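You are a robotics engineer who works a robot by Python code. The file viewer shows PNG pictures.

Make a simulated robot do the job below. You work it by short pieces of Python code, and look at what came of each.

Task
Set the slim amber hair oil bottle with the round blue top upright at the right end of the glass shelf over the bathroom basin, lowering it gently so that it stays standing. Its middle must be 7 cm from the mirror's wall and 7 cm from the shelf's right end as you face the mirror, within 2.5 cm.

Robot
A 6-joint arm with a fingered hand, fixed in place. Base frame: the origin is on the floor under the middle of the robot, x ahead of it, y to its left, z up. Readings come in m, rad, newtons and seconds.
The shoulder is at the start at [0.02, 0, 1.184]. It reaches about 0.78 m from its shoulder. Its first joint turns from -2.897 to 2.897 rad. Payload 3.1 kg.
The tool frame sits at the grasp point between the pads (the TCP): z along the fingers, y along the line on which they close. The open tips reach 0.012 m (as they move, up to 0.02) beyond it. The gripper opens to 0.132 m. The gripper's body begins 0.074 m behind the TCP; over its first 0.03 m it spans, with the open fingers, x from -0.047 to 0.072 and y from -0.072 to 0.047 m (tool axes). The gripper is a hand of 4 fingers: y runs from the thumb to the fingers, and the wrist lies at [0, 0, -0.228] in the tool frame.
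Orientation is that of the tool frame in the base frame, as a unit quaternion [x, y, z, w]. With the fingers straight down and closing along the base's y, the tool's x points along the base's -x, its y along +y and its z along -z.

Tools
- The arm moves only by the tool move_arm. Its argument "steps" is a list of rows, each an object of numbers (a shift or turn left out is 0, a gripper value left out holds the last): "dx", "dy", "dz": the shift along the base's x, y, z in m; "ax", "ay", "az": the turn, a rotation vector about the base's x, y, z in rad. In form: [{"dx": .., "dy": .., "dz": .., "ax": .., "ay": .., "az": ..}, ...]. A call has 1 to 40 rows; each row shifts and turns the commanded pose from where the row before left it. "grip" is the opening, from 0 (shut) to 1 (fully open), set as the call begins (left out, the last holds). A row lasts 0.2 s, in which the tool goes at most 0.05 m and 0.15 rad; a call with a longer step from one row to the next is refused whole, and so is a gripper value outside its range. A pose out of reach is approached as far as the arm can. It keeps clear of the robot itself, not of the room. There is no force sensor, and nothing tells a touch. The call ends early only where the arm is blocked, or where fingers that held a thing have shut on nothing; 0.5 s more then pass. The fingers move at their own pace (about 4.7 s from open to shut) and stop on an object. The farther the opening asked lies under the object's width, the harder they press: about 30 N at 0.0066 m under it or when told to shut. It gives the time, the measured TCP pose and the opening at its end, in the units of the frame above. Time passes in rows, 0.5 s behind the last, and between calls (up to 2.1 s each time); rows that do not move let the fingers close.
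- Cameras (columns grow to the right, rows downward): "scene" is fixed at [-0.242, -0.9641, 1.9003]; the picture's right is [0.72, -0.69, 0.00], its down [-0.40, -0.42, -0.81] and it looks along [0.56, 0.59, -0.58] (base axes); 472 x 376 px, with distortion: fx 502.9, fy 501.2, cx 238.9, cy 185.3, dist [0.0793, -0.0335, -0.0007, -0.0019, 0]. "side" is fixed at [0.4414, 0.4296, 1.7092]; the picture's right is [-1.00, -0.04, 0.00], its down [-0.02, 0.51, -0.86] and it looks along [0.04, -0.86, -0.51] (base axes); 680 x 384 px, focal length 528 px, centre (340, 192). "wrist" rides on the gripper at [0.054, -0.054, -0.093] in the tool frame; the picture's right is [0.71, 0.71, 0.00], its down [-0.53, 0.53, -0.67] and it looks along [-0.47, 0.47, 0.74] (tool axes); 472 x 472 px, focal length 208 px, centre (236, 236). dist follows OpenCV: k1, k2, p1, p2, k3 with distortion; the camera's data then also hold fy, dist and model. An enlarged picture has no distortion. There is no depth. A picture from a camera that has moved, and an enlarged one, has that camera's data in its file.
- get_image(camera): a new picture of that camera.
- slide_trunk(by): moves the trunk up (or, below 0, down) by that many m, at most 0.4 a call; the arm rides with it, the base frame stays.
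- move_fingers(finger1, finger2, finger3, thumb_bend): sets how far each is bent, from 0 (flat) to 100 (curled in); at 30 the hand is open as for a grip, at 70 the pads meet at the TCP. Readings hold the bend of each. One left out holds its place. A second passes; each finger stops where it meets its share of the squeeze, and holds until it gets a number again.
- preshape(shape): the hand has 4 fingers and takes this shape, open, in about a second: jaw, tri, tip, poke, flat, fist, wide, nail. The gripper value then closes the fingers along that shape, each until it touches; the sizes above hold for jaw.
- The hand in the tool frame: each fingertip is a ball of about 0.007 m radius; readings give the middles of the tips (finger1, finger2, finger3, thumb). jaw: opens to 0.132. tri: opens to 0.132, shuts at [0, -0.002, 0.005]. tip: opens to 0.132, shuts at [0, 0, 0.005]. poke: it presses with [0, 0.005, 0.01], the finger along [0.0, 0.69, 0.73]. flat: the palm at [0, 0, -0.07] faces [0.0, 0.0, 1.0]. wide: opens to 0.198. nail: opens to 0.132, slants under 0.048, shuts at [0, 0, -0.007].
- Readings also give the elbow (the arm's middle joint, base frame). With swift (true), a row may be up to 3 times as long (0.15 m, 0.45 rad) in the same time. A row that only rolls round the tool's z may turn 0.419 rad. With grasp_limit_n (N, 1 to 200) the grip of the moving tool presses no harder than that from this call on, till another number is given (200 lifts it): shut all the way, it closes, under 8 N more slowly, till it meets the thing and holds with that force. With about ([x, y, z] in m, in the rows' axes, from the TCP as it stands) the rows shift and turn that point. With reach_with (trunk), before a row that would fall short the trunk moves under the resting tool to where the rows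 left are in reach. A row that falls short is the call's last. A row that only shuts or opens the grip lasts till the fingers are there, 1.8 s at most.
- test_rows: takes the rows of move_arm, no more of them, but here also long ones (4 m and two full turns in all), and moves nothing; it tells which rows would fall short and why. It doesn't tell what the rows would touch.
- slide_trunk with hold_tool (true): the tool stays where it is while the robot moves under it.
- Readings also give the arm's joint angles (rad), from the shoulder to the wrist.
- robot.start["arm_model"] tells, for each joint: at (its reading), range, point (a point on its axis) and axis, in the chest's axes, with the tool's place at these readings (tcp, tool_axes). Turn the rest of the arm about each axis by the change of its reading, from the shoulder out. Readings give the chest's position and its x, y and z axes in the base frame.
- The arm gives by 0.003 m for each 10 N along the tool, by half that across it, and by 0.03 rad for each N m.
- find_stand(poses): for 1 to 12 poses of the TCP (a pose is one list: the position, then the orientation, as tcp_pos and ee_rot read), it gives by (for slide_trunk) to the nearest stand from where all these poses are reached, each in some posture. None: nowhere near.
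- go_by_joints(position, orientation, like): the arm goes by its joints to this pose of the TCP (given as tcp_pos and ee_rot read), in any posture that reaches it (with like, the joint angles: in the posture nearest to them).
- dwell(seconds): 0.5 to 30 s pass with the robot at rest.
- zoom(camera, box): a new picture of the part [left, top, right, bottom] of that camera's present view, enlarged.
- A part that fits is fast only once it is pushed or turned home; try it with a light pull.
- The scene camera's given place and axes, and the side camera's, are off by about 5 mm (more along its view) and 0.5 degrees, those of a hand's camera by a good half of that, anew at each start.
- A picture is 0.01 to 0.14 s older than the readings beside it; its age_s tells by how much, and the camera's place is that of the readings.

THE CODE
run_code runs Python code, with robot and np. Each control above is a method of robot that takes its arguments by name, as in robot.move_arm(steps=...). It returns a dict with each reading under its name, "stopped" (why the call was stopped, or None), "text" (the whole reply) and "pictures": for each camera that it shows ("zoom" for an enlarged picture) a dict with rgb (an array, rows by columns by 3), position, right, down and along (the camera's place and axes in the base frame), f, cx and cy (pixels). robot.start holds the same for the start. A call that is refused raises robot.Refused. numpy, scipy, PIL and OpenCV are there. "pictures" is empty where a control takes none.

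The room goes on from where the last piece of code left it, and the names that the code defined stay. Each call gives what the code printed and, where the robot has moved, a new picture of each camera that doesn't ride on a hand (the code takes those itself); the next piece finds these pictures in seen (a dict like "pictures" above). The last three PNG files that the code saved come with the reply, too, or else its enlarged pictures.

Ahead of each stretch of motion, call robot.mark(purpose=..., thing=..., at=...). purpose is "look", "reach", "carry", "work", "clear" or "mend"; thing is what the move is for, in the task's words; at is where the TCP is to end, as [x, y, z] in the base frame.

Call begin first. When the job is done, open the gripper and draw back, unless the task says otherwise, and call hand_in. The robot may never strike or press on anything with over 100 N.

Request:
begin()

```text
The code runs in /workdir/runs/start0.
t: 0.0
tcp_pos: [0.306, -0.1412, 1.3556]
ee_rot: [0.0, 1.0, 0.0, 0.0]
width: 0.1319
shape: jaw
bend: [30.0, 30.0, 30.0, 30.0]
fingertips: [[0.0718, 0.0001, 0.0051], [0.0, 0.0722, 0.0052], [-0.0719, 0.0, 0.0054], [0.0, -0.0726, 0.0051]]
joint angles: [0.463, 0.182, 0.0, 0.984, 0.0, 1.976, -2.033]
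elbow: [0.0952, -0.0347, 1.4479]
trunk travel left (down, up): [-0.308, 0.077]
chest position: [0.0005, 0.0006, 1.1821]
chest axes: [[1.0, 0.0, -0.0008], [0.0, 1.0, -0.0004], [0.0008, 0.0004, 1.0]]
at 0 s; pictures: scene, side
```

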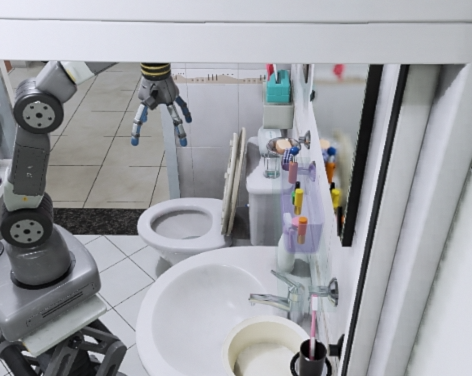

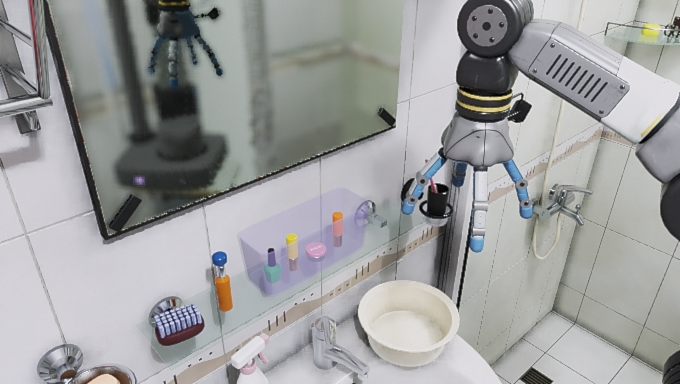

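```python
from PIL import Image
import json
print(robot.start.keys())
print(robot.start['arm_model'])
for k,v in robot.start['pictures'].items():
    print(k,{a:b for a,b in v.items() if a!='rgb'})
def save(p,name,s=1):
    im=Image.fromarray(p['rgb'].astype('uint8'))
    if s!=1: im=im.resize((im.width*s,im.height*s),Image.LANCZOS)
    im.save(name)
save(robot.start['pictures']['scene'],'scene.png',3)
save(robot.start['pictures']['side'],'side.png',2)
w=robot.get_image(camera='wrist')
print(w['text'])
save(w['pictures']['wrist'],'wrist.png',2)
```

```text
dict_keys(['stopped', 'text', 't', 'tcp_pos', 'ee_rot', 'width', 'shape', 'bend', 'fingertips', 'joint angles', 'elbow', 'trunk travel left (down, up)', 'chest position', 'chest axes', 'pictures', 'arm_model'])
{'at': [0.46304, 0.18169, 0.0, 0.98454, 0.0, 1.97536, -2.03383], 'range': [[-2.86234, 2.86234], [-1.46608, 2.05949], [0.0, 0.0], [0.03491, 2.56563], [-2.86234, 2.86234], [-2.00713, 2.00713], [-3.00197, 3.00197]], 'point': [[0.0192, -0.0004, -0.1504], [0.0191, -0.0005, 0.0007], [0.0324, -0.0071, 0.0818], [0.0929, -0.0375, 0.2649], [0.1522, -0.0671, 0.3298], [0.3033, -0.1426, 0.4023], [0.3034, -0.1426, 0.3323]], 'axis': [[0.0007, 0.0004, -1.0], [0.4466, 0.8947, 0.0007], [0.0, 0.0, 0.0], [0.4466, 0.8947, 0.0007], [0.8222, -0.4107, 0.3941], [0.4466, 0.8947, 0.0006], [0.0008, 0.0003, -1.0]], 'slides': [False, False, False, False, False, False, False], 'tcp': [0.3035, -0.1425, 0.1744], 'tool_axes': [[-1.0, 0.0, -0.0008], [0.0, 1.0, 0.0003], [0.0008, 0.0003, -1.0]]}
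scene {'position': array([-0.242 , -0.9641,  1.9003]), 'right': array([ 0.7243, -0.6895,  0.    ]), 'down': array([-0.4028, -0.4231, -0.8116]), 'along': array([ 0.5596,  0.5879, -0.5842]), 'f': 502.9, 'cx': 238.9, 'cy': 185.3, 'fy': 501.2, 'dist': array([ 0.0793, -0.0335, -0.0007, -0.0019,  0.    ]), 'model': 'radial', 'age_s': 0.107}
wrist {'position': array([ 0.2517, -0.1961,  1.448 ]), 'right': array([-7.069e-01,  7.073e-01,  2.000e-04]), 'down': array([0.526 , 0.5256, 0.6686]), 'along': array([ 0.4728,  0.4727, -0.7437]), 'f': 208.2, 'cx': 236.0, 'cy': 236.0, 'age_s': 0.023}
side {'position': array([0.4414, 0.4296, 1.7092]), 'right': array([-0.9991, -0.0422,  0.    ]), 'down': array([-0.0215,  0.5079, -0.8611]), 'along': array([ 0.0364, -0.8604, -0.5084]), 'f': 527.5, 'cx': 340.0, 'cy': 192.0, 'age_s': 0.108}
taken
at 0 s; pictures: scene.png, side.png, wrist.png
```

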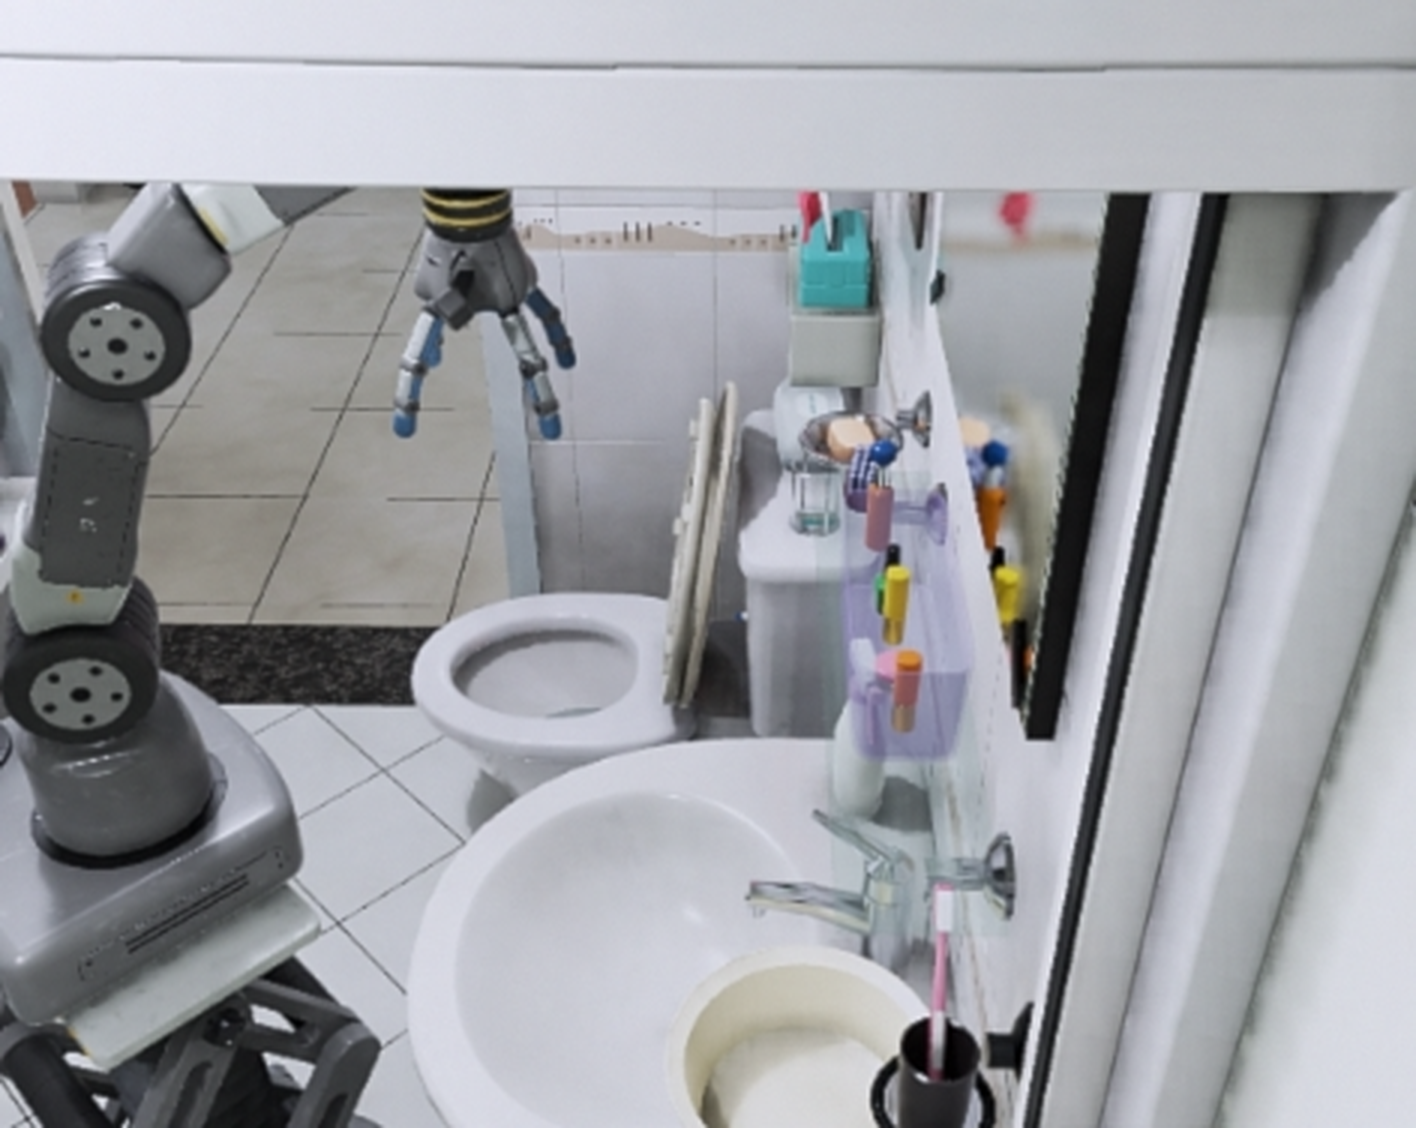

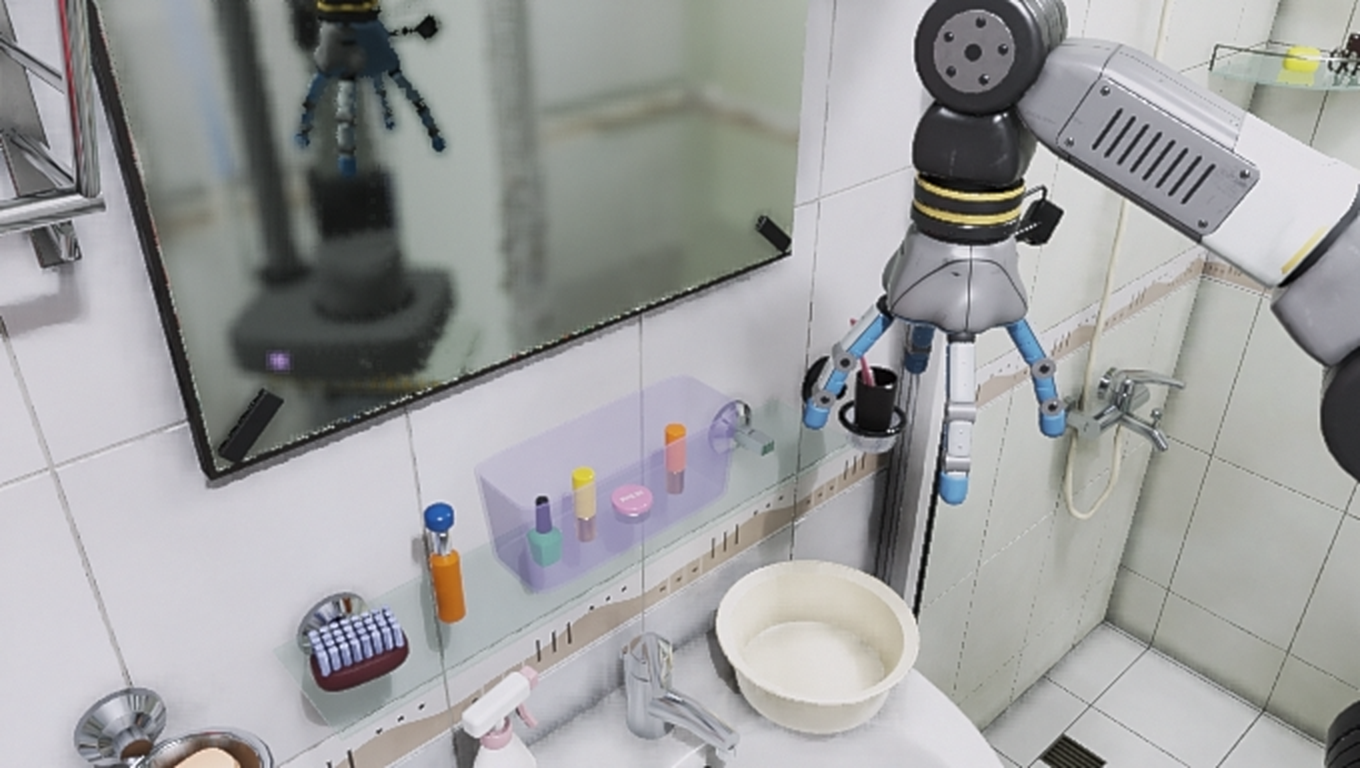

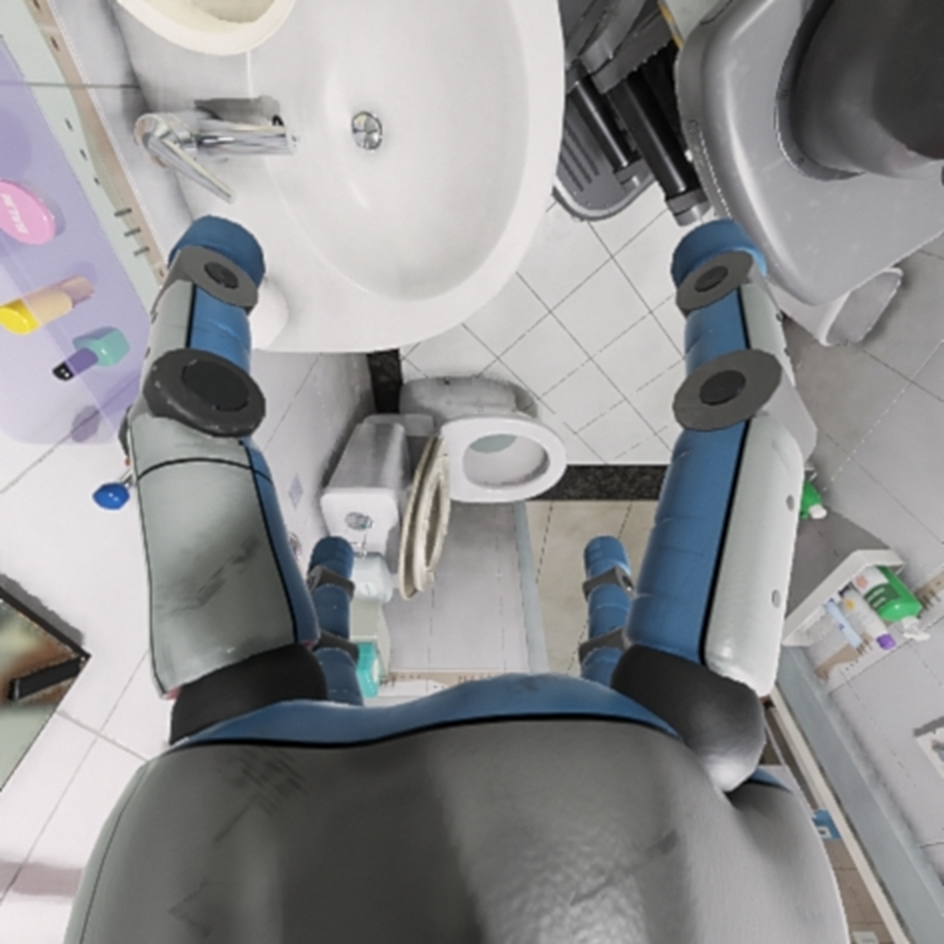

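```python
Z={}
def zoom(name,cam,box,s=1):
    r=robot.zoom(camera=cam,box=box)
    p=r['pictures']['zoom']; Z[name]=p
    save(p,name+'.png',s)
    print(name,p['rgb'].shape,{a:b for a,b in p.items() if a!='rgb'})
    return p
zoom('sideL','side',[120,235,280,375])
zoom('sideR','side',[320,165,460,275])
zoom('sceneR','scene',[260,240,360,340])
```

```text
sideL (384, 680, 3) {'position': array([0.4414, 0.4296, 1.7092]), 'right': array([-0.9991, -0.0422,  0.    ]), 'down': array([-0.0215,  0.5079, -0.8611]), 'along': array([ 0.0364, -0.8604, -0.5084]), 'f': 1446.9, 'cx': 724.0, 'cy': -117.9, 'age_s': 0.108}
sideR (384, 680, 3) {'position': array([0.4414, 0.4296, 1.7092]), 'right': array([-0.9991, -0.0422,  0.    ]), 'down': array([-0.0215,  0.5079, -0.8611]), 'along': array([ 0.0364, -0.8604, -0.5084]), 'f': 1841.5, 'cx': 165.5, 'cy': 94.3, 'age_s': 0.108}
sceneR (376, 472, 3) {'position': array([-0.242 , -0.9641,  1.9003]), 'right': array([ 0.7243, -0.6895,  0.    ]), 'down': array([-0.4028, -0.4231, -0.8116]), 'along': array([ 0.5596,  0.5879, -0.5842]), 'f': 1901.3, 'cx': -32.0, 'cy': -206.8, 'age_s': 0.107}
at 0 s; pictures: sideL.png, sideR.png, sceneR.png
```

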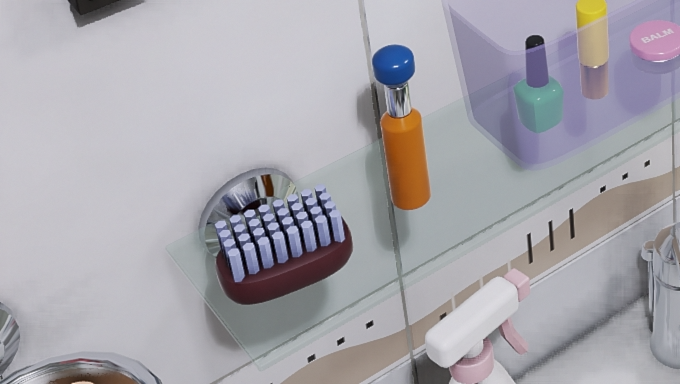

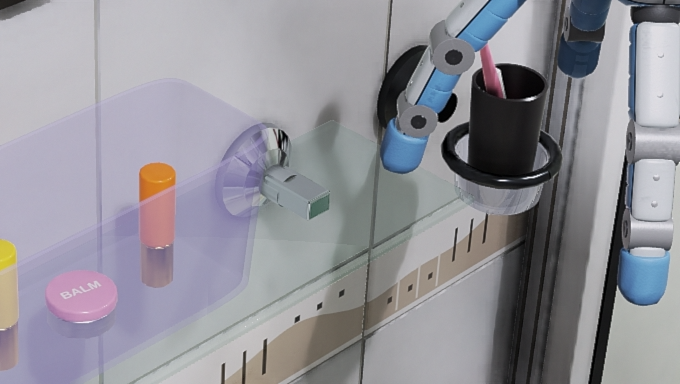

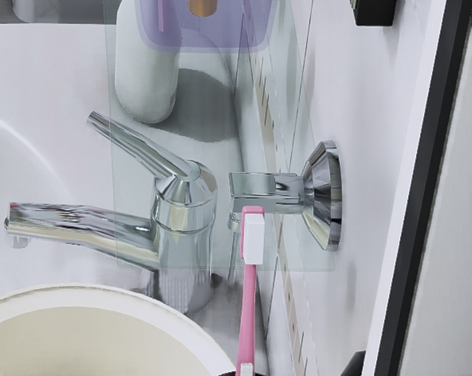

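```python
import cv2
def grid(p,name,s=2,step=50,lo=None,hi=None):
    im=p['rgb'].astype(float)
    if lo is not None: im=np.clip((im-lo)/(hi-lo)*255,0,255)
    im=cv2.resize(im.astype('uint8'),None,fx=s,fy=s,interpolation=cv2.INTER_CUBIC)
    H,W=p['rgb'].shape[:2]
    for x in range(0,W,step):
        cv2.line(im,(x*s,0),(x*s,8),(255,0,0),1); cv2.putText(im,str(x),(x*s+2,20),0,0.4,(255,0,0),1)
    for y in range(0,H,step):
        cv2.line(im,(0,y*s),(8,y*s),(255,0,0),1); cv2.putText(im,str(y),(10,y*s+4),0,0.4,(255,0,0),1)
    Image.fromarray(im).save(name)
def zoom(name,cam,box,s=2,lo=None,hi=None):
    r=robot.zoom(camera=cam,box=box)
    p=r['pictures']['zoom']; Z[name]=p
    grid(p,name+'.png',s,lo=lo,hi=hi)
    print(name,p['f'],p['cx'],p['cy'])
    return p
zoom('sideR2','side',[345,185,455,255],lo=100,hi=220)
zoom('sceneR2','scene',[265,260,350,325],lo=100,hi=230)
zoom('sceneB','scene',[260,135,335,200])
```

```text
sideR2 2893.8 10.9 38.4
sceneR2 2805.3 -145.4 -409.3
sceneB 2903.8 -102.0 291.0
at 0 s; pictures: sideR2.png, sceneR2.png, sceneB.png
```

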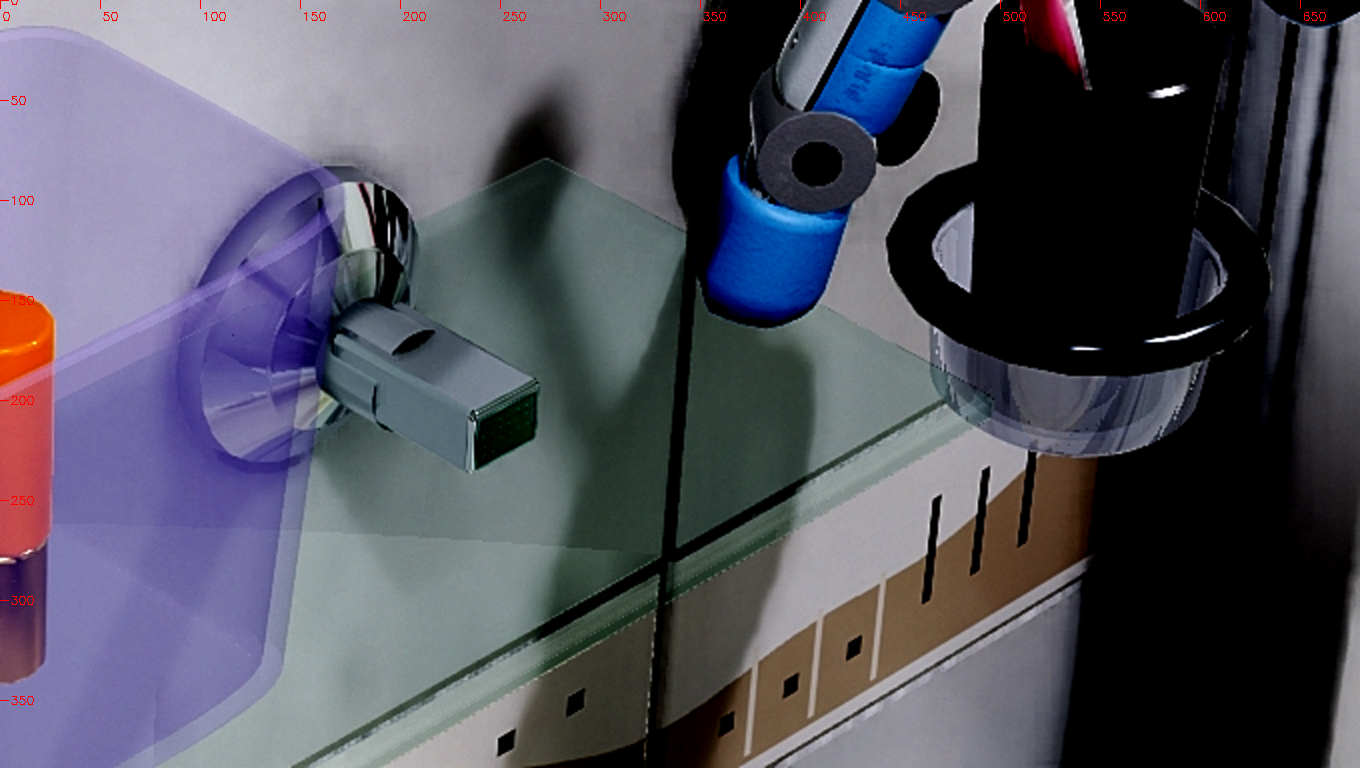

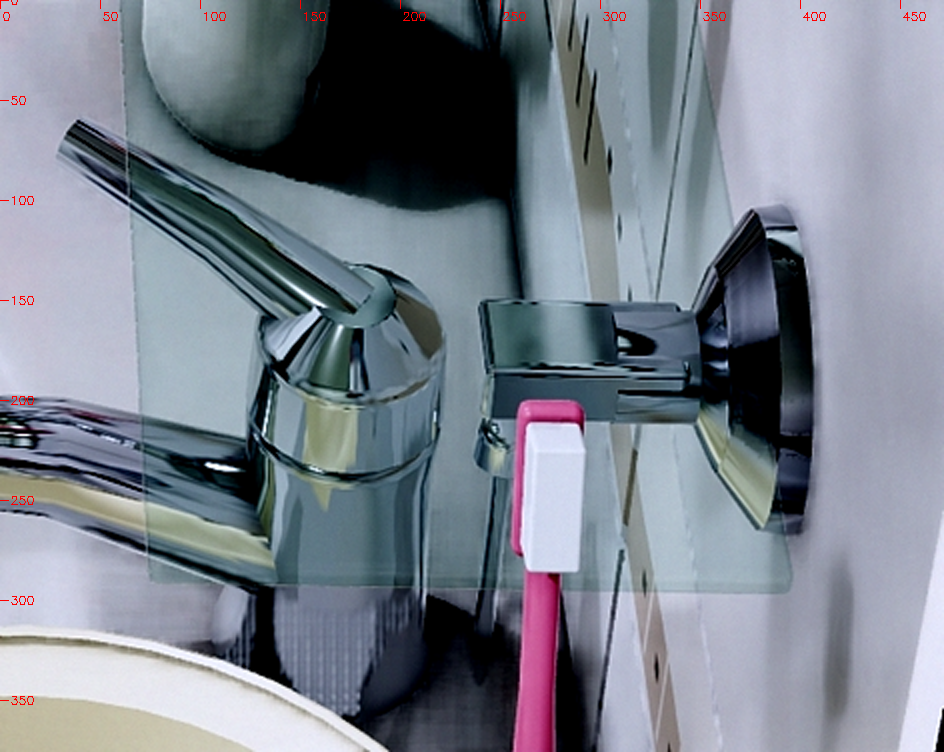

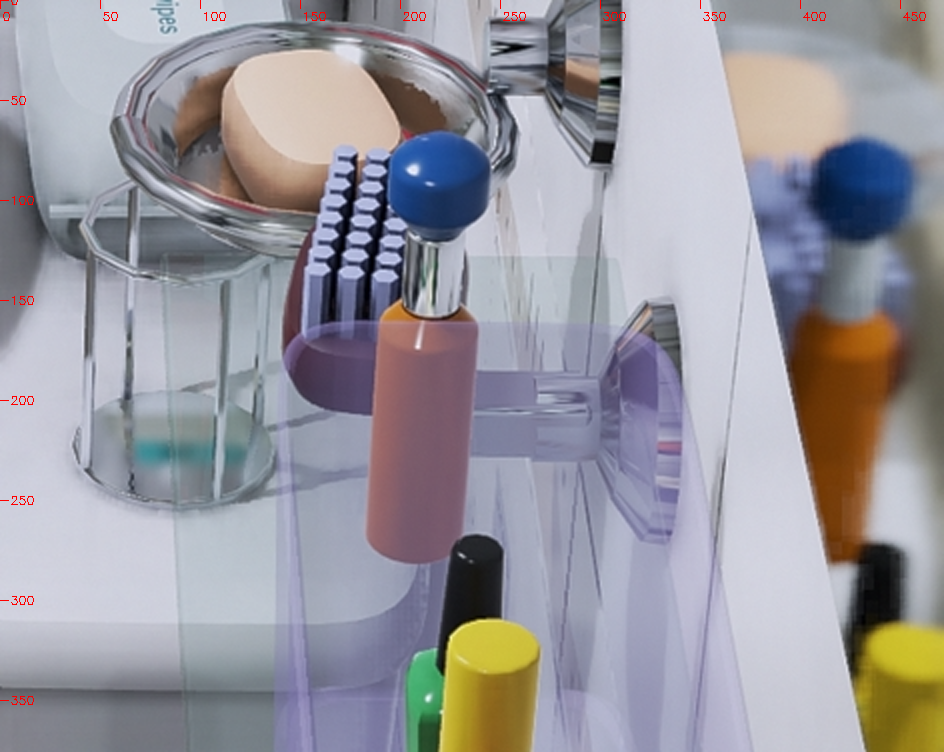

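```python
zoom('sideB','side',[170,243,275,318])
zoom('sideLc','side',[120,295,220,370],lo=100,hi=220)
def ray(p,u,v):
    f=p['f']; fy=p.get('fy',f)
    x=(u-p['cx'])/f; y=(v-p['cy'])/fy
    if 'dist' in p:
        K=np.array([[f,0,p['cx']],[0,fy,p['cy']],[0,0,1]])
        x,y=cv2.undistortPoints(np.array([[[u,v]]],float),K,p['dist'])[0,0]
    d=p['along']+x*p['right']+y*p['down']
    return np.array(p['position']),d/np.linalg.norm(d)
def tri(*rs):
    A=np.zeros((3,3));b=np.zeros(3)
    for o,d in rs:
        M=np.eye(3)-np.outer(d,d);A+=M;b+=M@o
    X=np.linalg.solve(A,b)
    return X,[float(np.linalg.norm(np.cross(X-o,d)).round(4)) for o,d in rs]
def proj(p,X):
    d=np.array(X)-p['position']
    x=d@p['right']/(d@p['along']);y=d@p['down']/(d@p['along'])
    if 'dist' in p:
        k1,k2,p1,p2,k3=p['dist'];r2=x*x+y*y;k=1+k1*r2+k2*r2**2
        x,y=x*k+2*p1*x*y+p2*(r2+2*x*x),y*k+p1*(r2+2*y*y)+2*p2*x*y
    return np.array([p['cx']+p['f']*x,p['cy']+p.get('fy',p['f'])*y])
def atz(r,z):
    o,d=r;return o+d*(z-o[2])/d[2]
np.set_printoptions(precision=4,suppress=True)
print('RB',tri(ray(Z['sideR2'],273,79),ray(Z['sceneR2'],397,286)))
print('RF',tri(ray(Z['sideR2'],496,197),ray(Z['sceneR2'],75,283)))
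print('LB',tri(ray(Z['sideL'],166,246),ray(Z['sceneB'],309,129)))
print('LF',tri(ray(Z['sideL'],259,365),ray(Z['sceneB'],81,127)))
print('cap',tri(ray(Z['sideL'],394,65),ray(Z['sceneB'],220,93)))
```

```text
sideB 2700.9 941.6 -261.1
sideLc 2700.9 1210.4 -527.4
RB (array([ 0.3779, -0.6008,  1.0851]), [0.0023, 0.0023])
RF (array([ 0.294, -0.517,  1.084]), [0.0019, 0.0019])
LB (array([ 0.7976, -0.1855,  1.0847]), [0.0023, 0.0023])
LF (array([ 0.7143, -0.101 ,  1.0835]), [0.0025, 0.0025])
cap (array([ 0.6611, -0.2344,  1.1867]), [0.0017, 0.0017])
at 0 s; pictures: sideB.png, sideLc.png
```

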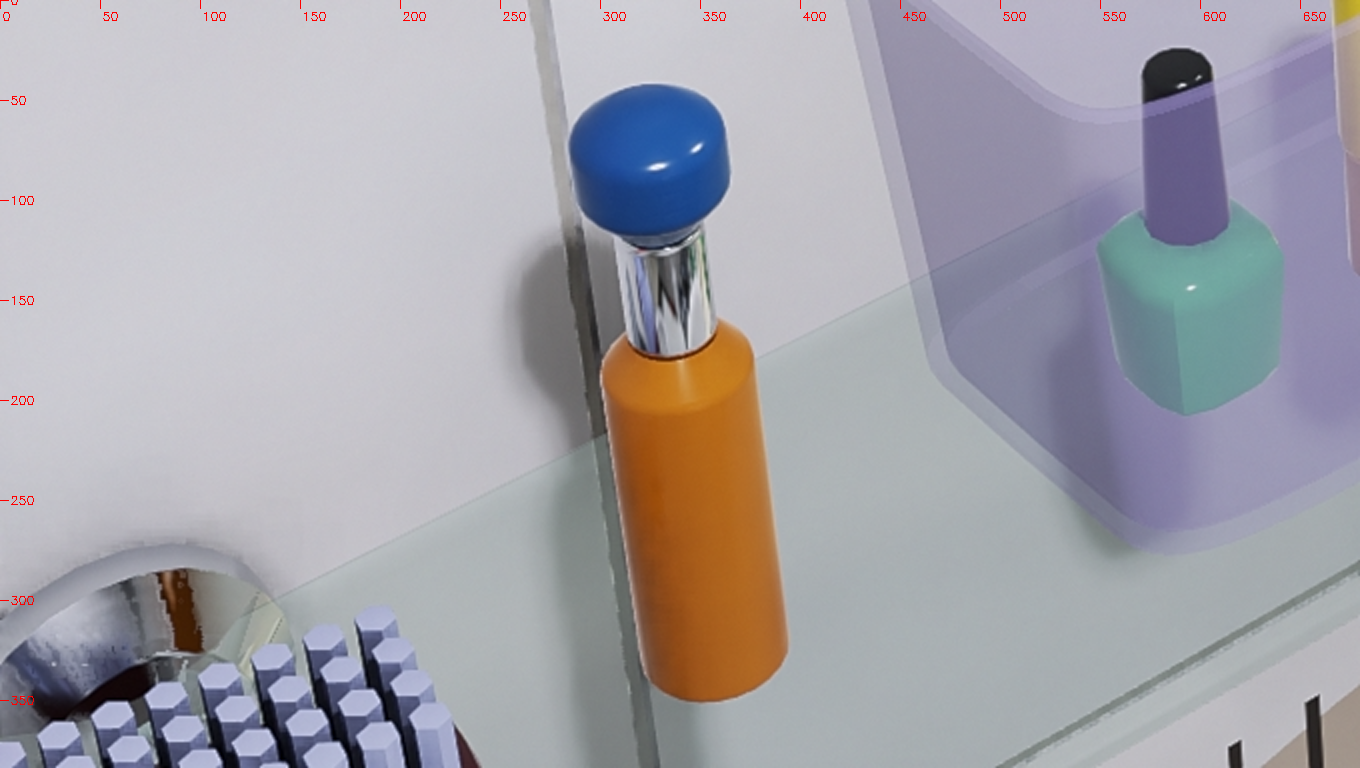

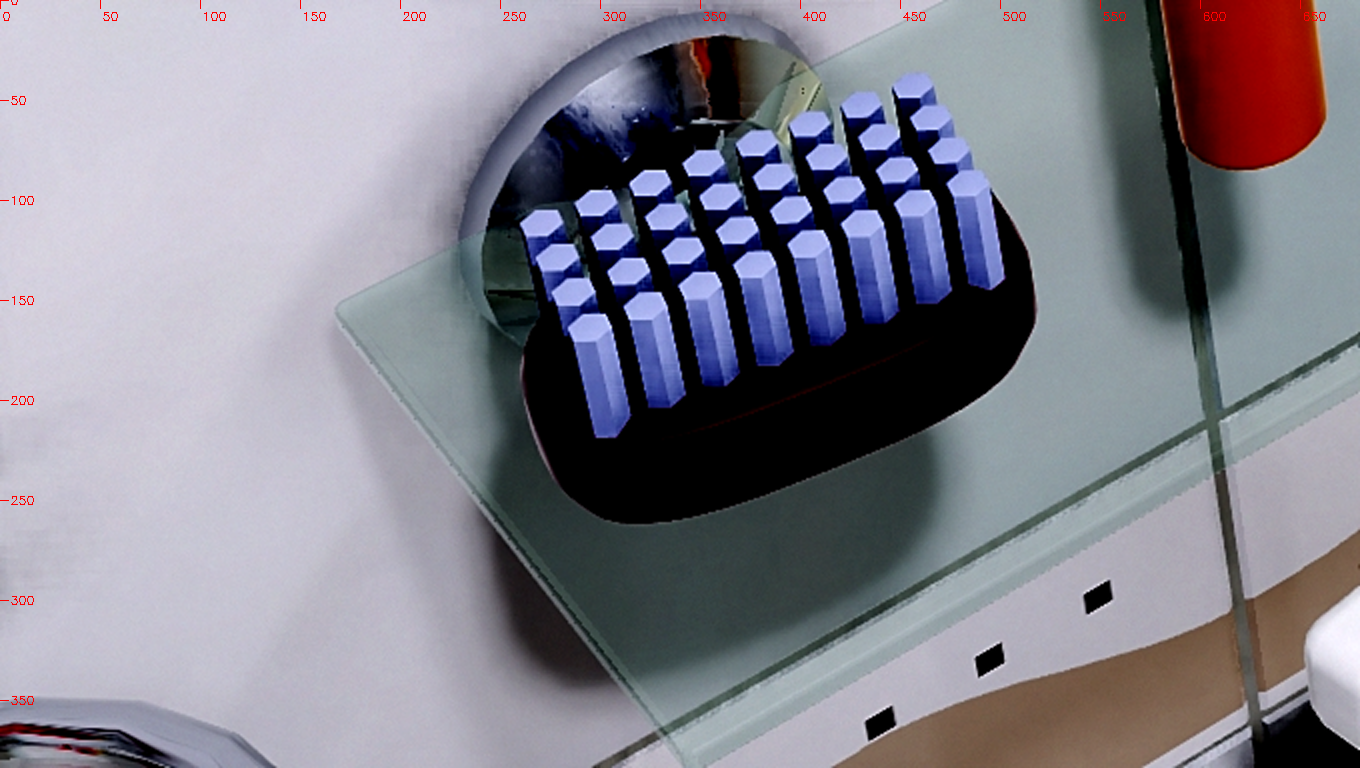

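```python
zoom('sideH','side',[390,150,545,260])
zoom('sceneH','scene',[120,85,205,155])
zoom('sceneM','scene',[270,180,370,270])
```

```text
sideH 1841.5 -105.1 146.6
sceneH 2703.1 644.1 538.8
sceneM 2098.6 -101.4 22.1
at 0 s; pictures: sideH.png, sceneH.png, sceneM.png
```

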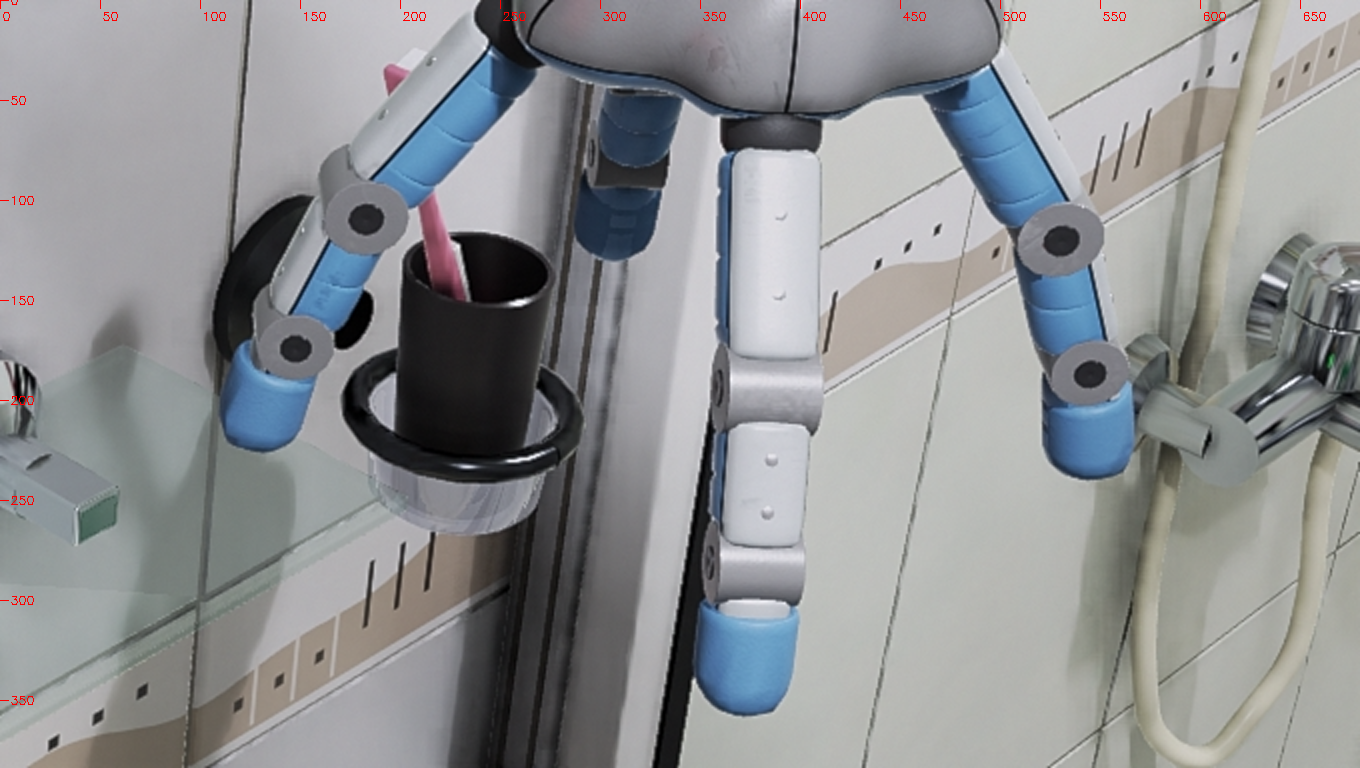

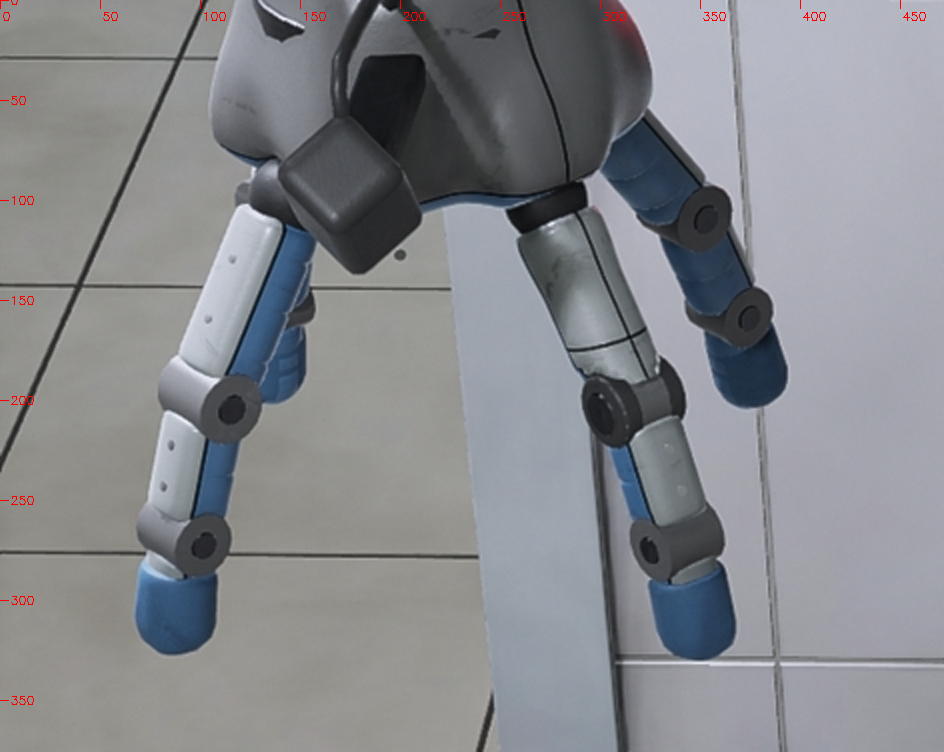

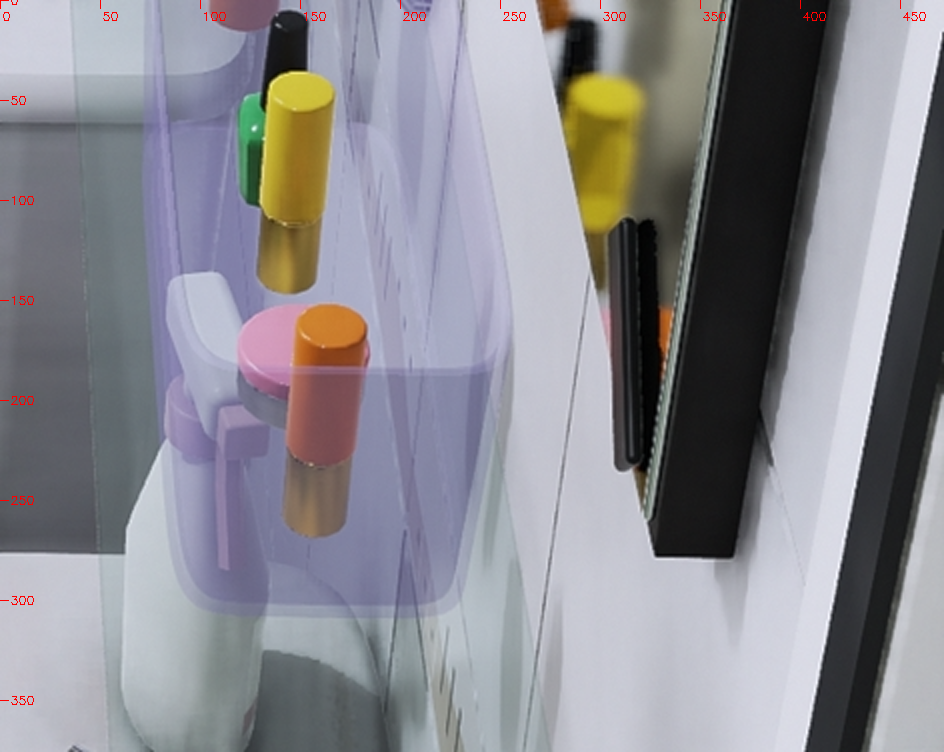

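```python
zoom('sideM','side',[330,80,450,150])
zoom('sideBin','side',[225,175,385,305])
zoom('sideML','side',[70,190,230,280])
```

```text
sideM 2893.8 65.7 614.4
sideBin 1558.2 443.4 50.2
sideML 2241.9 1147.5 9.2
at 0 s; pictures: sideM.png, sideBin.png, sideML.png
```

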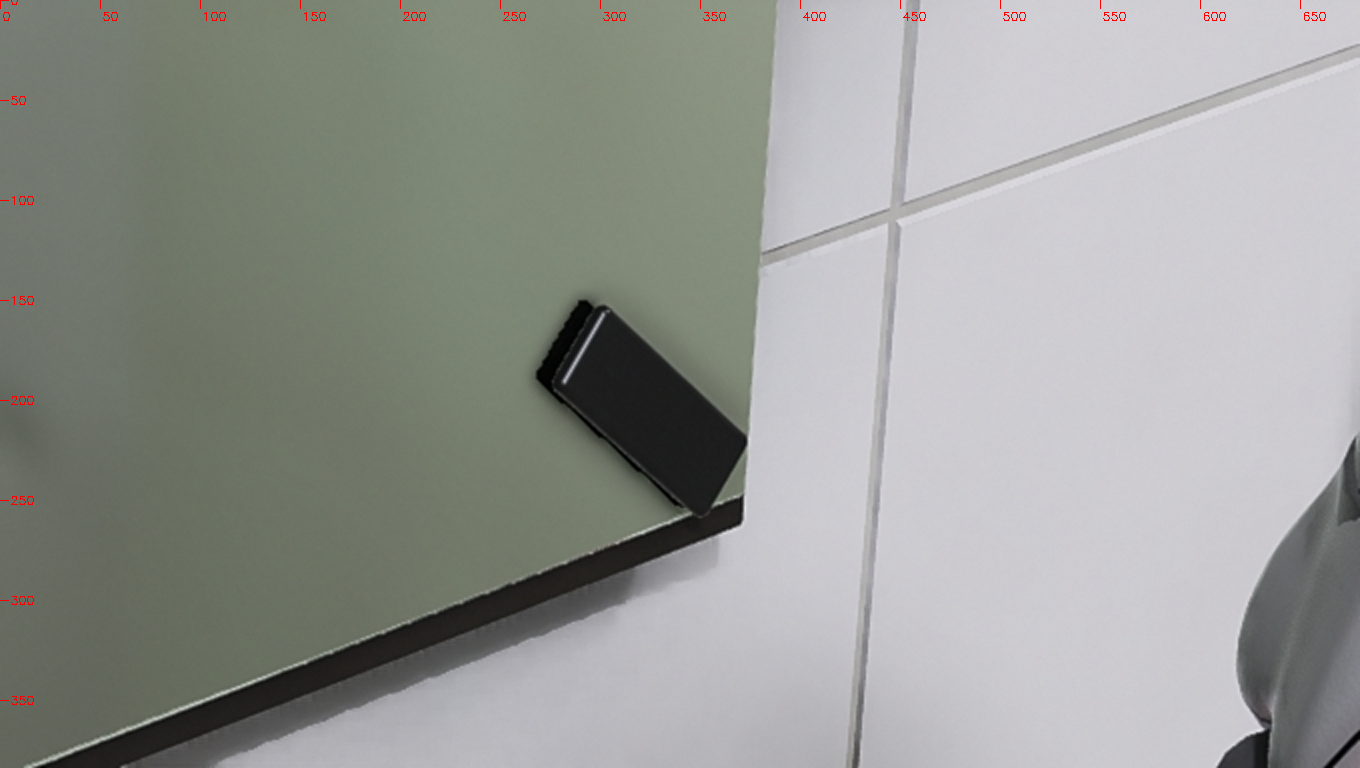

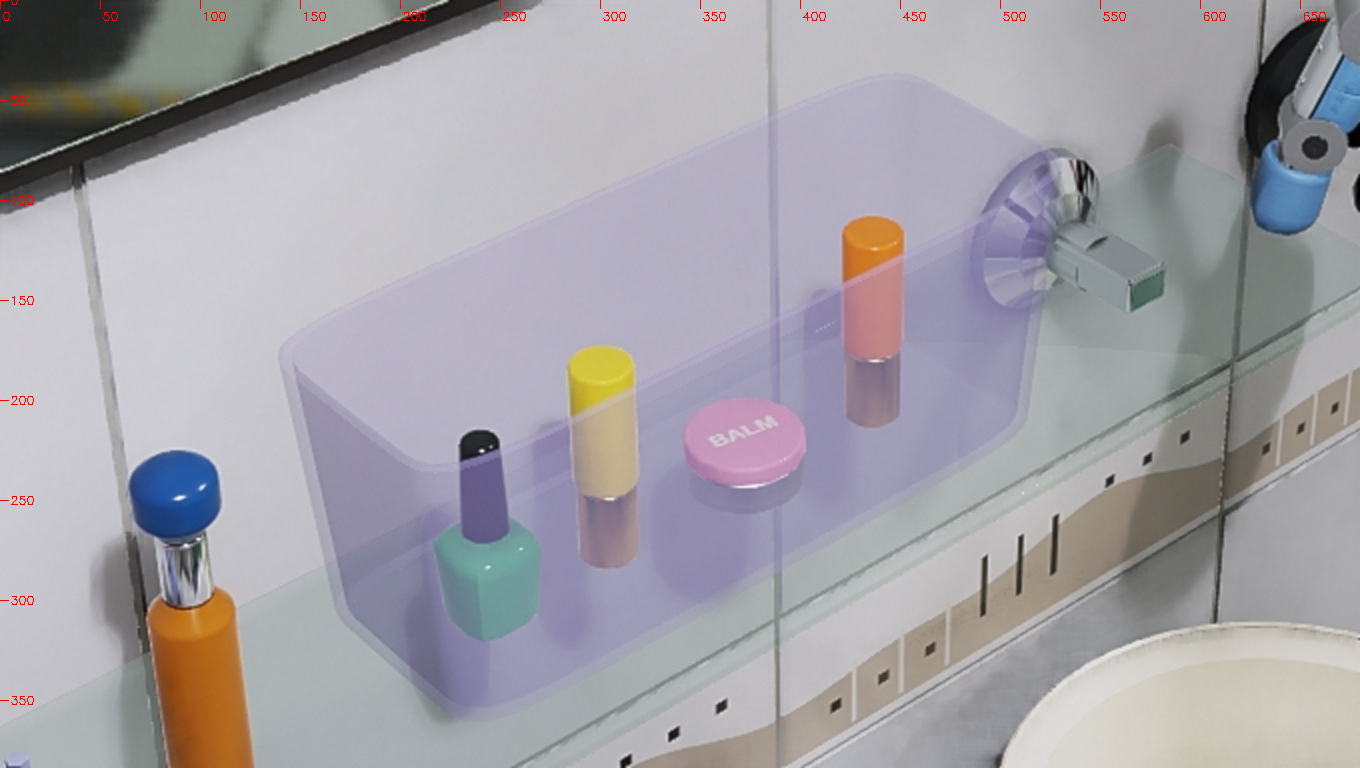

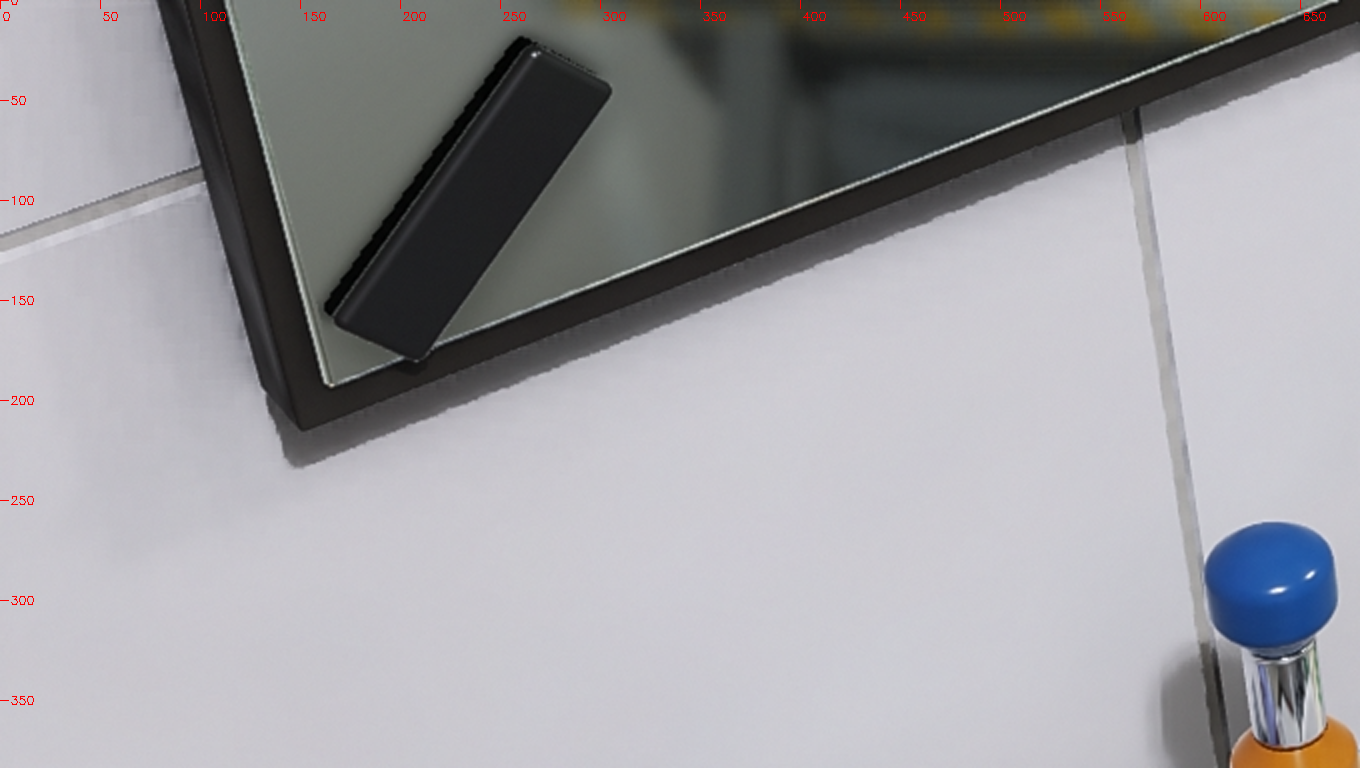

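```python
from scipy.spatial.transform import Rotation as Rot
st=robot.start
R0=Rot.from_quat(st['ee_rot']).as_matrix();P0=np.array(st['tcp_pos'])
tips=[P0+R0@np.array(t) for t in st['fingertips']]
for t in tips: print(t,proj(Z['sideH'],t),proj(Z['sceneH'],t))
RB=np.array([0.3779,-0.6008,1.0845]);LB=np.array([0.7976,-0.1855,1.0845])
S=(LB-RB);S/=np.linalg.norm(S);N=np.array([-S[1],S[0],0]);UP=np.array([0,0,1.])
def loc(X): d=np.array(X)-RB;return np.array([d@S,d@N,d[2]])
def glo(s,n,h): return RB+s*S+n*N+h*UP
def T(name,*a):
    X,e=tri(*[ray(Z[k],u,v) for k,u,v in a]);print(name,X,loc(X),e);return X
T('mirror BR front',('sideM',371,262),('sceneM',328,278))
T('cap',('sideB',325,81),('sceneB',220,93))
T('base',('sideB',356.5,326),('sceneB',207,264))
T('lip orange top',('sideBin',436.5,116),('sceneM',166,163))
T('lip yellow top',('sideBin',301,183),('sceneM',151,46))
T('bracket tip top L',('sideR2',235,206),('sceneR2',240,151))
T('bracket tip top R',('sideR2',269,190),('sceneR2',244,186))
T('bracket tip bot R',('sideR2',268,219),('sceneR2',243,209))
print(S,N)
```

```text
[ 0.2342 -0.1411  1.3505] [534.0296 211.5173] [ 82.6841 302.1544]
[ 0.306  -0.069   1.3504] [369.5425 324.6371] [128.2435 180.1039]
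[ 0.3779 -0.1412  1.3502] [135.0053 203.0827] [366.3022 183.5551]
[ 0.306  -0.2138  1.3505] [304.076  108.8257] [339.6018 306.2361]
mirror BR front [ 0.3693 -0.5959  1.2639] [-0.0027  0.0095  0.1794] [0.0018, 0.0018]
cap [ 0.6613 -0.2343  1.1865] [0.4593 0.0612 0.102 ] [0.0017, 0.0017]
base [ 0.6626 -0.2325  1.0868] [0.4614 0.0615 0.0023] [0.0008, 0.0008]
lip orange top [ 0.4821 -0.4172  1.1596] [0.2032 0.0573 0.0751] [0.0005, 0.0005]
lip yellow top [ 0.5603 -0.3393  1.159 ] [0.3136 0.0576 0.0745] [0.0001, 0.0001]
bracket tip top L [ 0.3943 -0.5139  1.0784] [ 0.0728  0.0502 -0.0061] [0.0008, 0.0008]
bracket tip top R [ 0.3811 -0.5266  1.0782] [ 0.0544  0.0505 -0.0063] [0.0013, 0.0013]
bracket tip bot R [ 0.3813 -0.5267  1.0647] [ 0.0545  0.0503 -0.0198] [0.0018, 0.0018]
[0.7108 0.7034 0.    ] [-0.7034  0.7108  0.    ]
at 0 s; pictures: none, as the robot has not moved
```

```python
from scipy.optimize import least_squares
Z['wrist0']=w['pictures']['wrist']
def camof(k): return 'side' if k.startswith('side') else 'scene' if k.startswith('scene') else 'wrist'
pairs={
'RB':[('sideR2',273,79),('sceneR2',397,286)],
'RF':[('sideR2',496,197),('sceneR2',75,283)],
'LB':[('sideLc',167,152),('sceneB',309,129)],
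'LF':[('sideLc',342,372),('sceneB',81,127)],
'mir':[('sideM',371,262),('sceneM',328,278)],
'cap':[('sideB',325,81),('sceneB',220,93)],
'lo':[('sideBin',436.5,116.5),('sceneM',166,163)],
'ly':[('sideBin',301,183),('sceneM',151,46)],
'np':[('sideB',588,33),('sceneB',239,275)],
'b1':[('sideR2',235,206),('sceneR2',240,151)],
'b2':[('sideR2',269,190),('sceneR2',244,186)],
}
def adj(p,x):
    R=Rot.from_rotvec(x[3:6]).as_matrix();q=dict(p)
    q['position']=p['position']+x[:3]
    for k in('right','down','along'): q[k]=R@p[k]
    return q
tipc=np.mean(tips,0)
obsH={'sideH':np.array([[543,219],[373,336],[131,206],[307,113]]),'sceneH':np.array([[87.5,309],[135,185],[376,187],[347,311]])}
def res(x,ret=False):
    C={'side':x[:6],'scene':x[6:12]};r=[];P={}
    for n,o in pairs.items():
        X,_=tri(*[ray(adj(Z[k],C[camof(k)]),u,v) for k,u,v in o]);P[n]=X
        for k,u,v in o: r+=list((proj(adj(Z[k],C[camof(k)]),X)-[u,v])/2.0)
    for k,o in obsH.items():
        r+=list(np.mean([proj(adj(Z[k],C[camof(k)]),t+[0,0,x[12]]) for t in tips]-o,0)/1.5)
    r+=[x[12]/0.0015]
    zz=np.array([P[n][2] for n in('RB','RF','LB','LF')]);r+=list((zz-zz.mean())/0.001)
    for c in C.values(): r+=list(c[:3]/0.004)+list(c[3:]/0.006)
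    return P if ret else np.array(r)
sol=least_squares(res,np.zeros(13),x_scale=0.005);print(sol.x,sol.cost)
P=res(sol.x,True);CAL={'side':sol.x[:6],'scene':sol.x[6:12],'wrist':np.zeros(6)}
for k,v in P.items(): print(k,v)
zs=np.mean([P[n][2] for n in('RB','RF','LB','LF')])
RB=P['RB'].copy();RB[2]=zs
S=P['LB']+P['LF']-P['RB']-P['RF'];S[2]=0;S/=np.linalg.norm(S);N=np.array([-S[1],S[0],0])
for k,v in P.items(): print(k,loc(v))
def cam(k): return adj(Z[k],CAL[camof(k)])
def onplane(k,u,v,axis,val):
    o,d=ray(cam(k),u,v);a=[S,N,UP][axis];return loc(o+d*(val-(o-RB)@a)/(d@a))
print('mirror back',onplane('sceneM',367,278,0,loc(P['mir'])[0]))
print('flange back',onplane('sceneR2',407,185,0,0.064))
print('brush body right',onplane('sideLc',518,150,2,0.008),'bristle',onplane('sideLc',485,91,2,0.03),onplane('sideLc',456,42,2,0.03))
print('bristle tri',loc(tri(ray(cam('sideLc'),485,91),ray(cam('sceneB'),159,135))[0]))
print('bin rim',onplane('sideBin',140,178,2,0.075),onplane('sideBin',215,236,2,0.075),onplane('sideBin',530,85,2,0.075),onplane('sceneM',80,180,2,0.075),onplane('sceneM',250,180,2,0.075))
print('wrist cap',proj(Z['wrist0'],P['cap'])*2, proj(Z['wrist0'],P['ly'])*2,proj(Z['wrist0'],P['np'])*2)
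zoom('sceneT','scene',[270,285,370,376])
```

```text
[-0.0014 -0.0029 -0.0016 -0.001   0.0079  0.0078 -0.0045 -0.0001 -0.0003
  0.0022 -0.0034 -0.0004  0.0003] 5.124165482193682
RB [ 0.3786 -0.5993  1.0873]
RF [ 0.2942 -0.5161  1.087 ]
LB [ 0.7958 -0.1825  1.0869]
LF [ 0.7115 -0.099   1.0871]
mir [ 0.3712 -0.594   1.265 ]
cap [ 0.6603 -0.2313  1.1887]
lo [ 0.4823 -0.4147  1.1615]
ly [ 0.56   -0.3367  1.1612]
np [ 0.5922 -0.305   1.1555]
b1 [ 0.3945 -0.5124  1.0809]
b2 [ 0.3813 -0.5251  1.0807]
RB [0.     0.     0.0002]
RF [-0.0009  0.1185 -0.    ]
LB [ 0.5898 -0.0001 -0.0002]
LF [0.5892 0.1186 0.    ]
mir [-0.0015  0.009   0.1779]
cap [0.4593 0.0612 0.1016]
lo [0.2038 0.0572 0.0744]
ly [0.3139 0.0575 0.0741]
np [0.3591 0.0572 0.0684]
b1 [ 0.0727  0.0502 -0.0062]
b2 [ 0.0544  0.0506 -0.0063]
mirror back [-0.0015 -0.0081  0.1781]
flange back [ 0.064  -0.0146 -0.0145]
brush body right [0.5101 0.081  0.008 ] bristle [0.5143 0.0734 0.03  ] [0.5101 0.0477 0.03  ]
bristle tri [0.5186 0.0837 0.0401]
bin rim [ 0.3842 -0.0096  0.075 ] [0.3834 0.0677 0.075 ] [0.1322 0.0705 0.075 ] [0.1873 0.1055 0.075 ] [0.1896 0.0125 0.075 ]
wrist cap [118.2526 497.9497] [ 20.2553 324.6596] [ 67.4402 378.1525]
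sceneT 2100.5 -100.8 -415.2
at 0 s; pictures: sceneT.png
```

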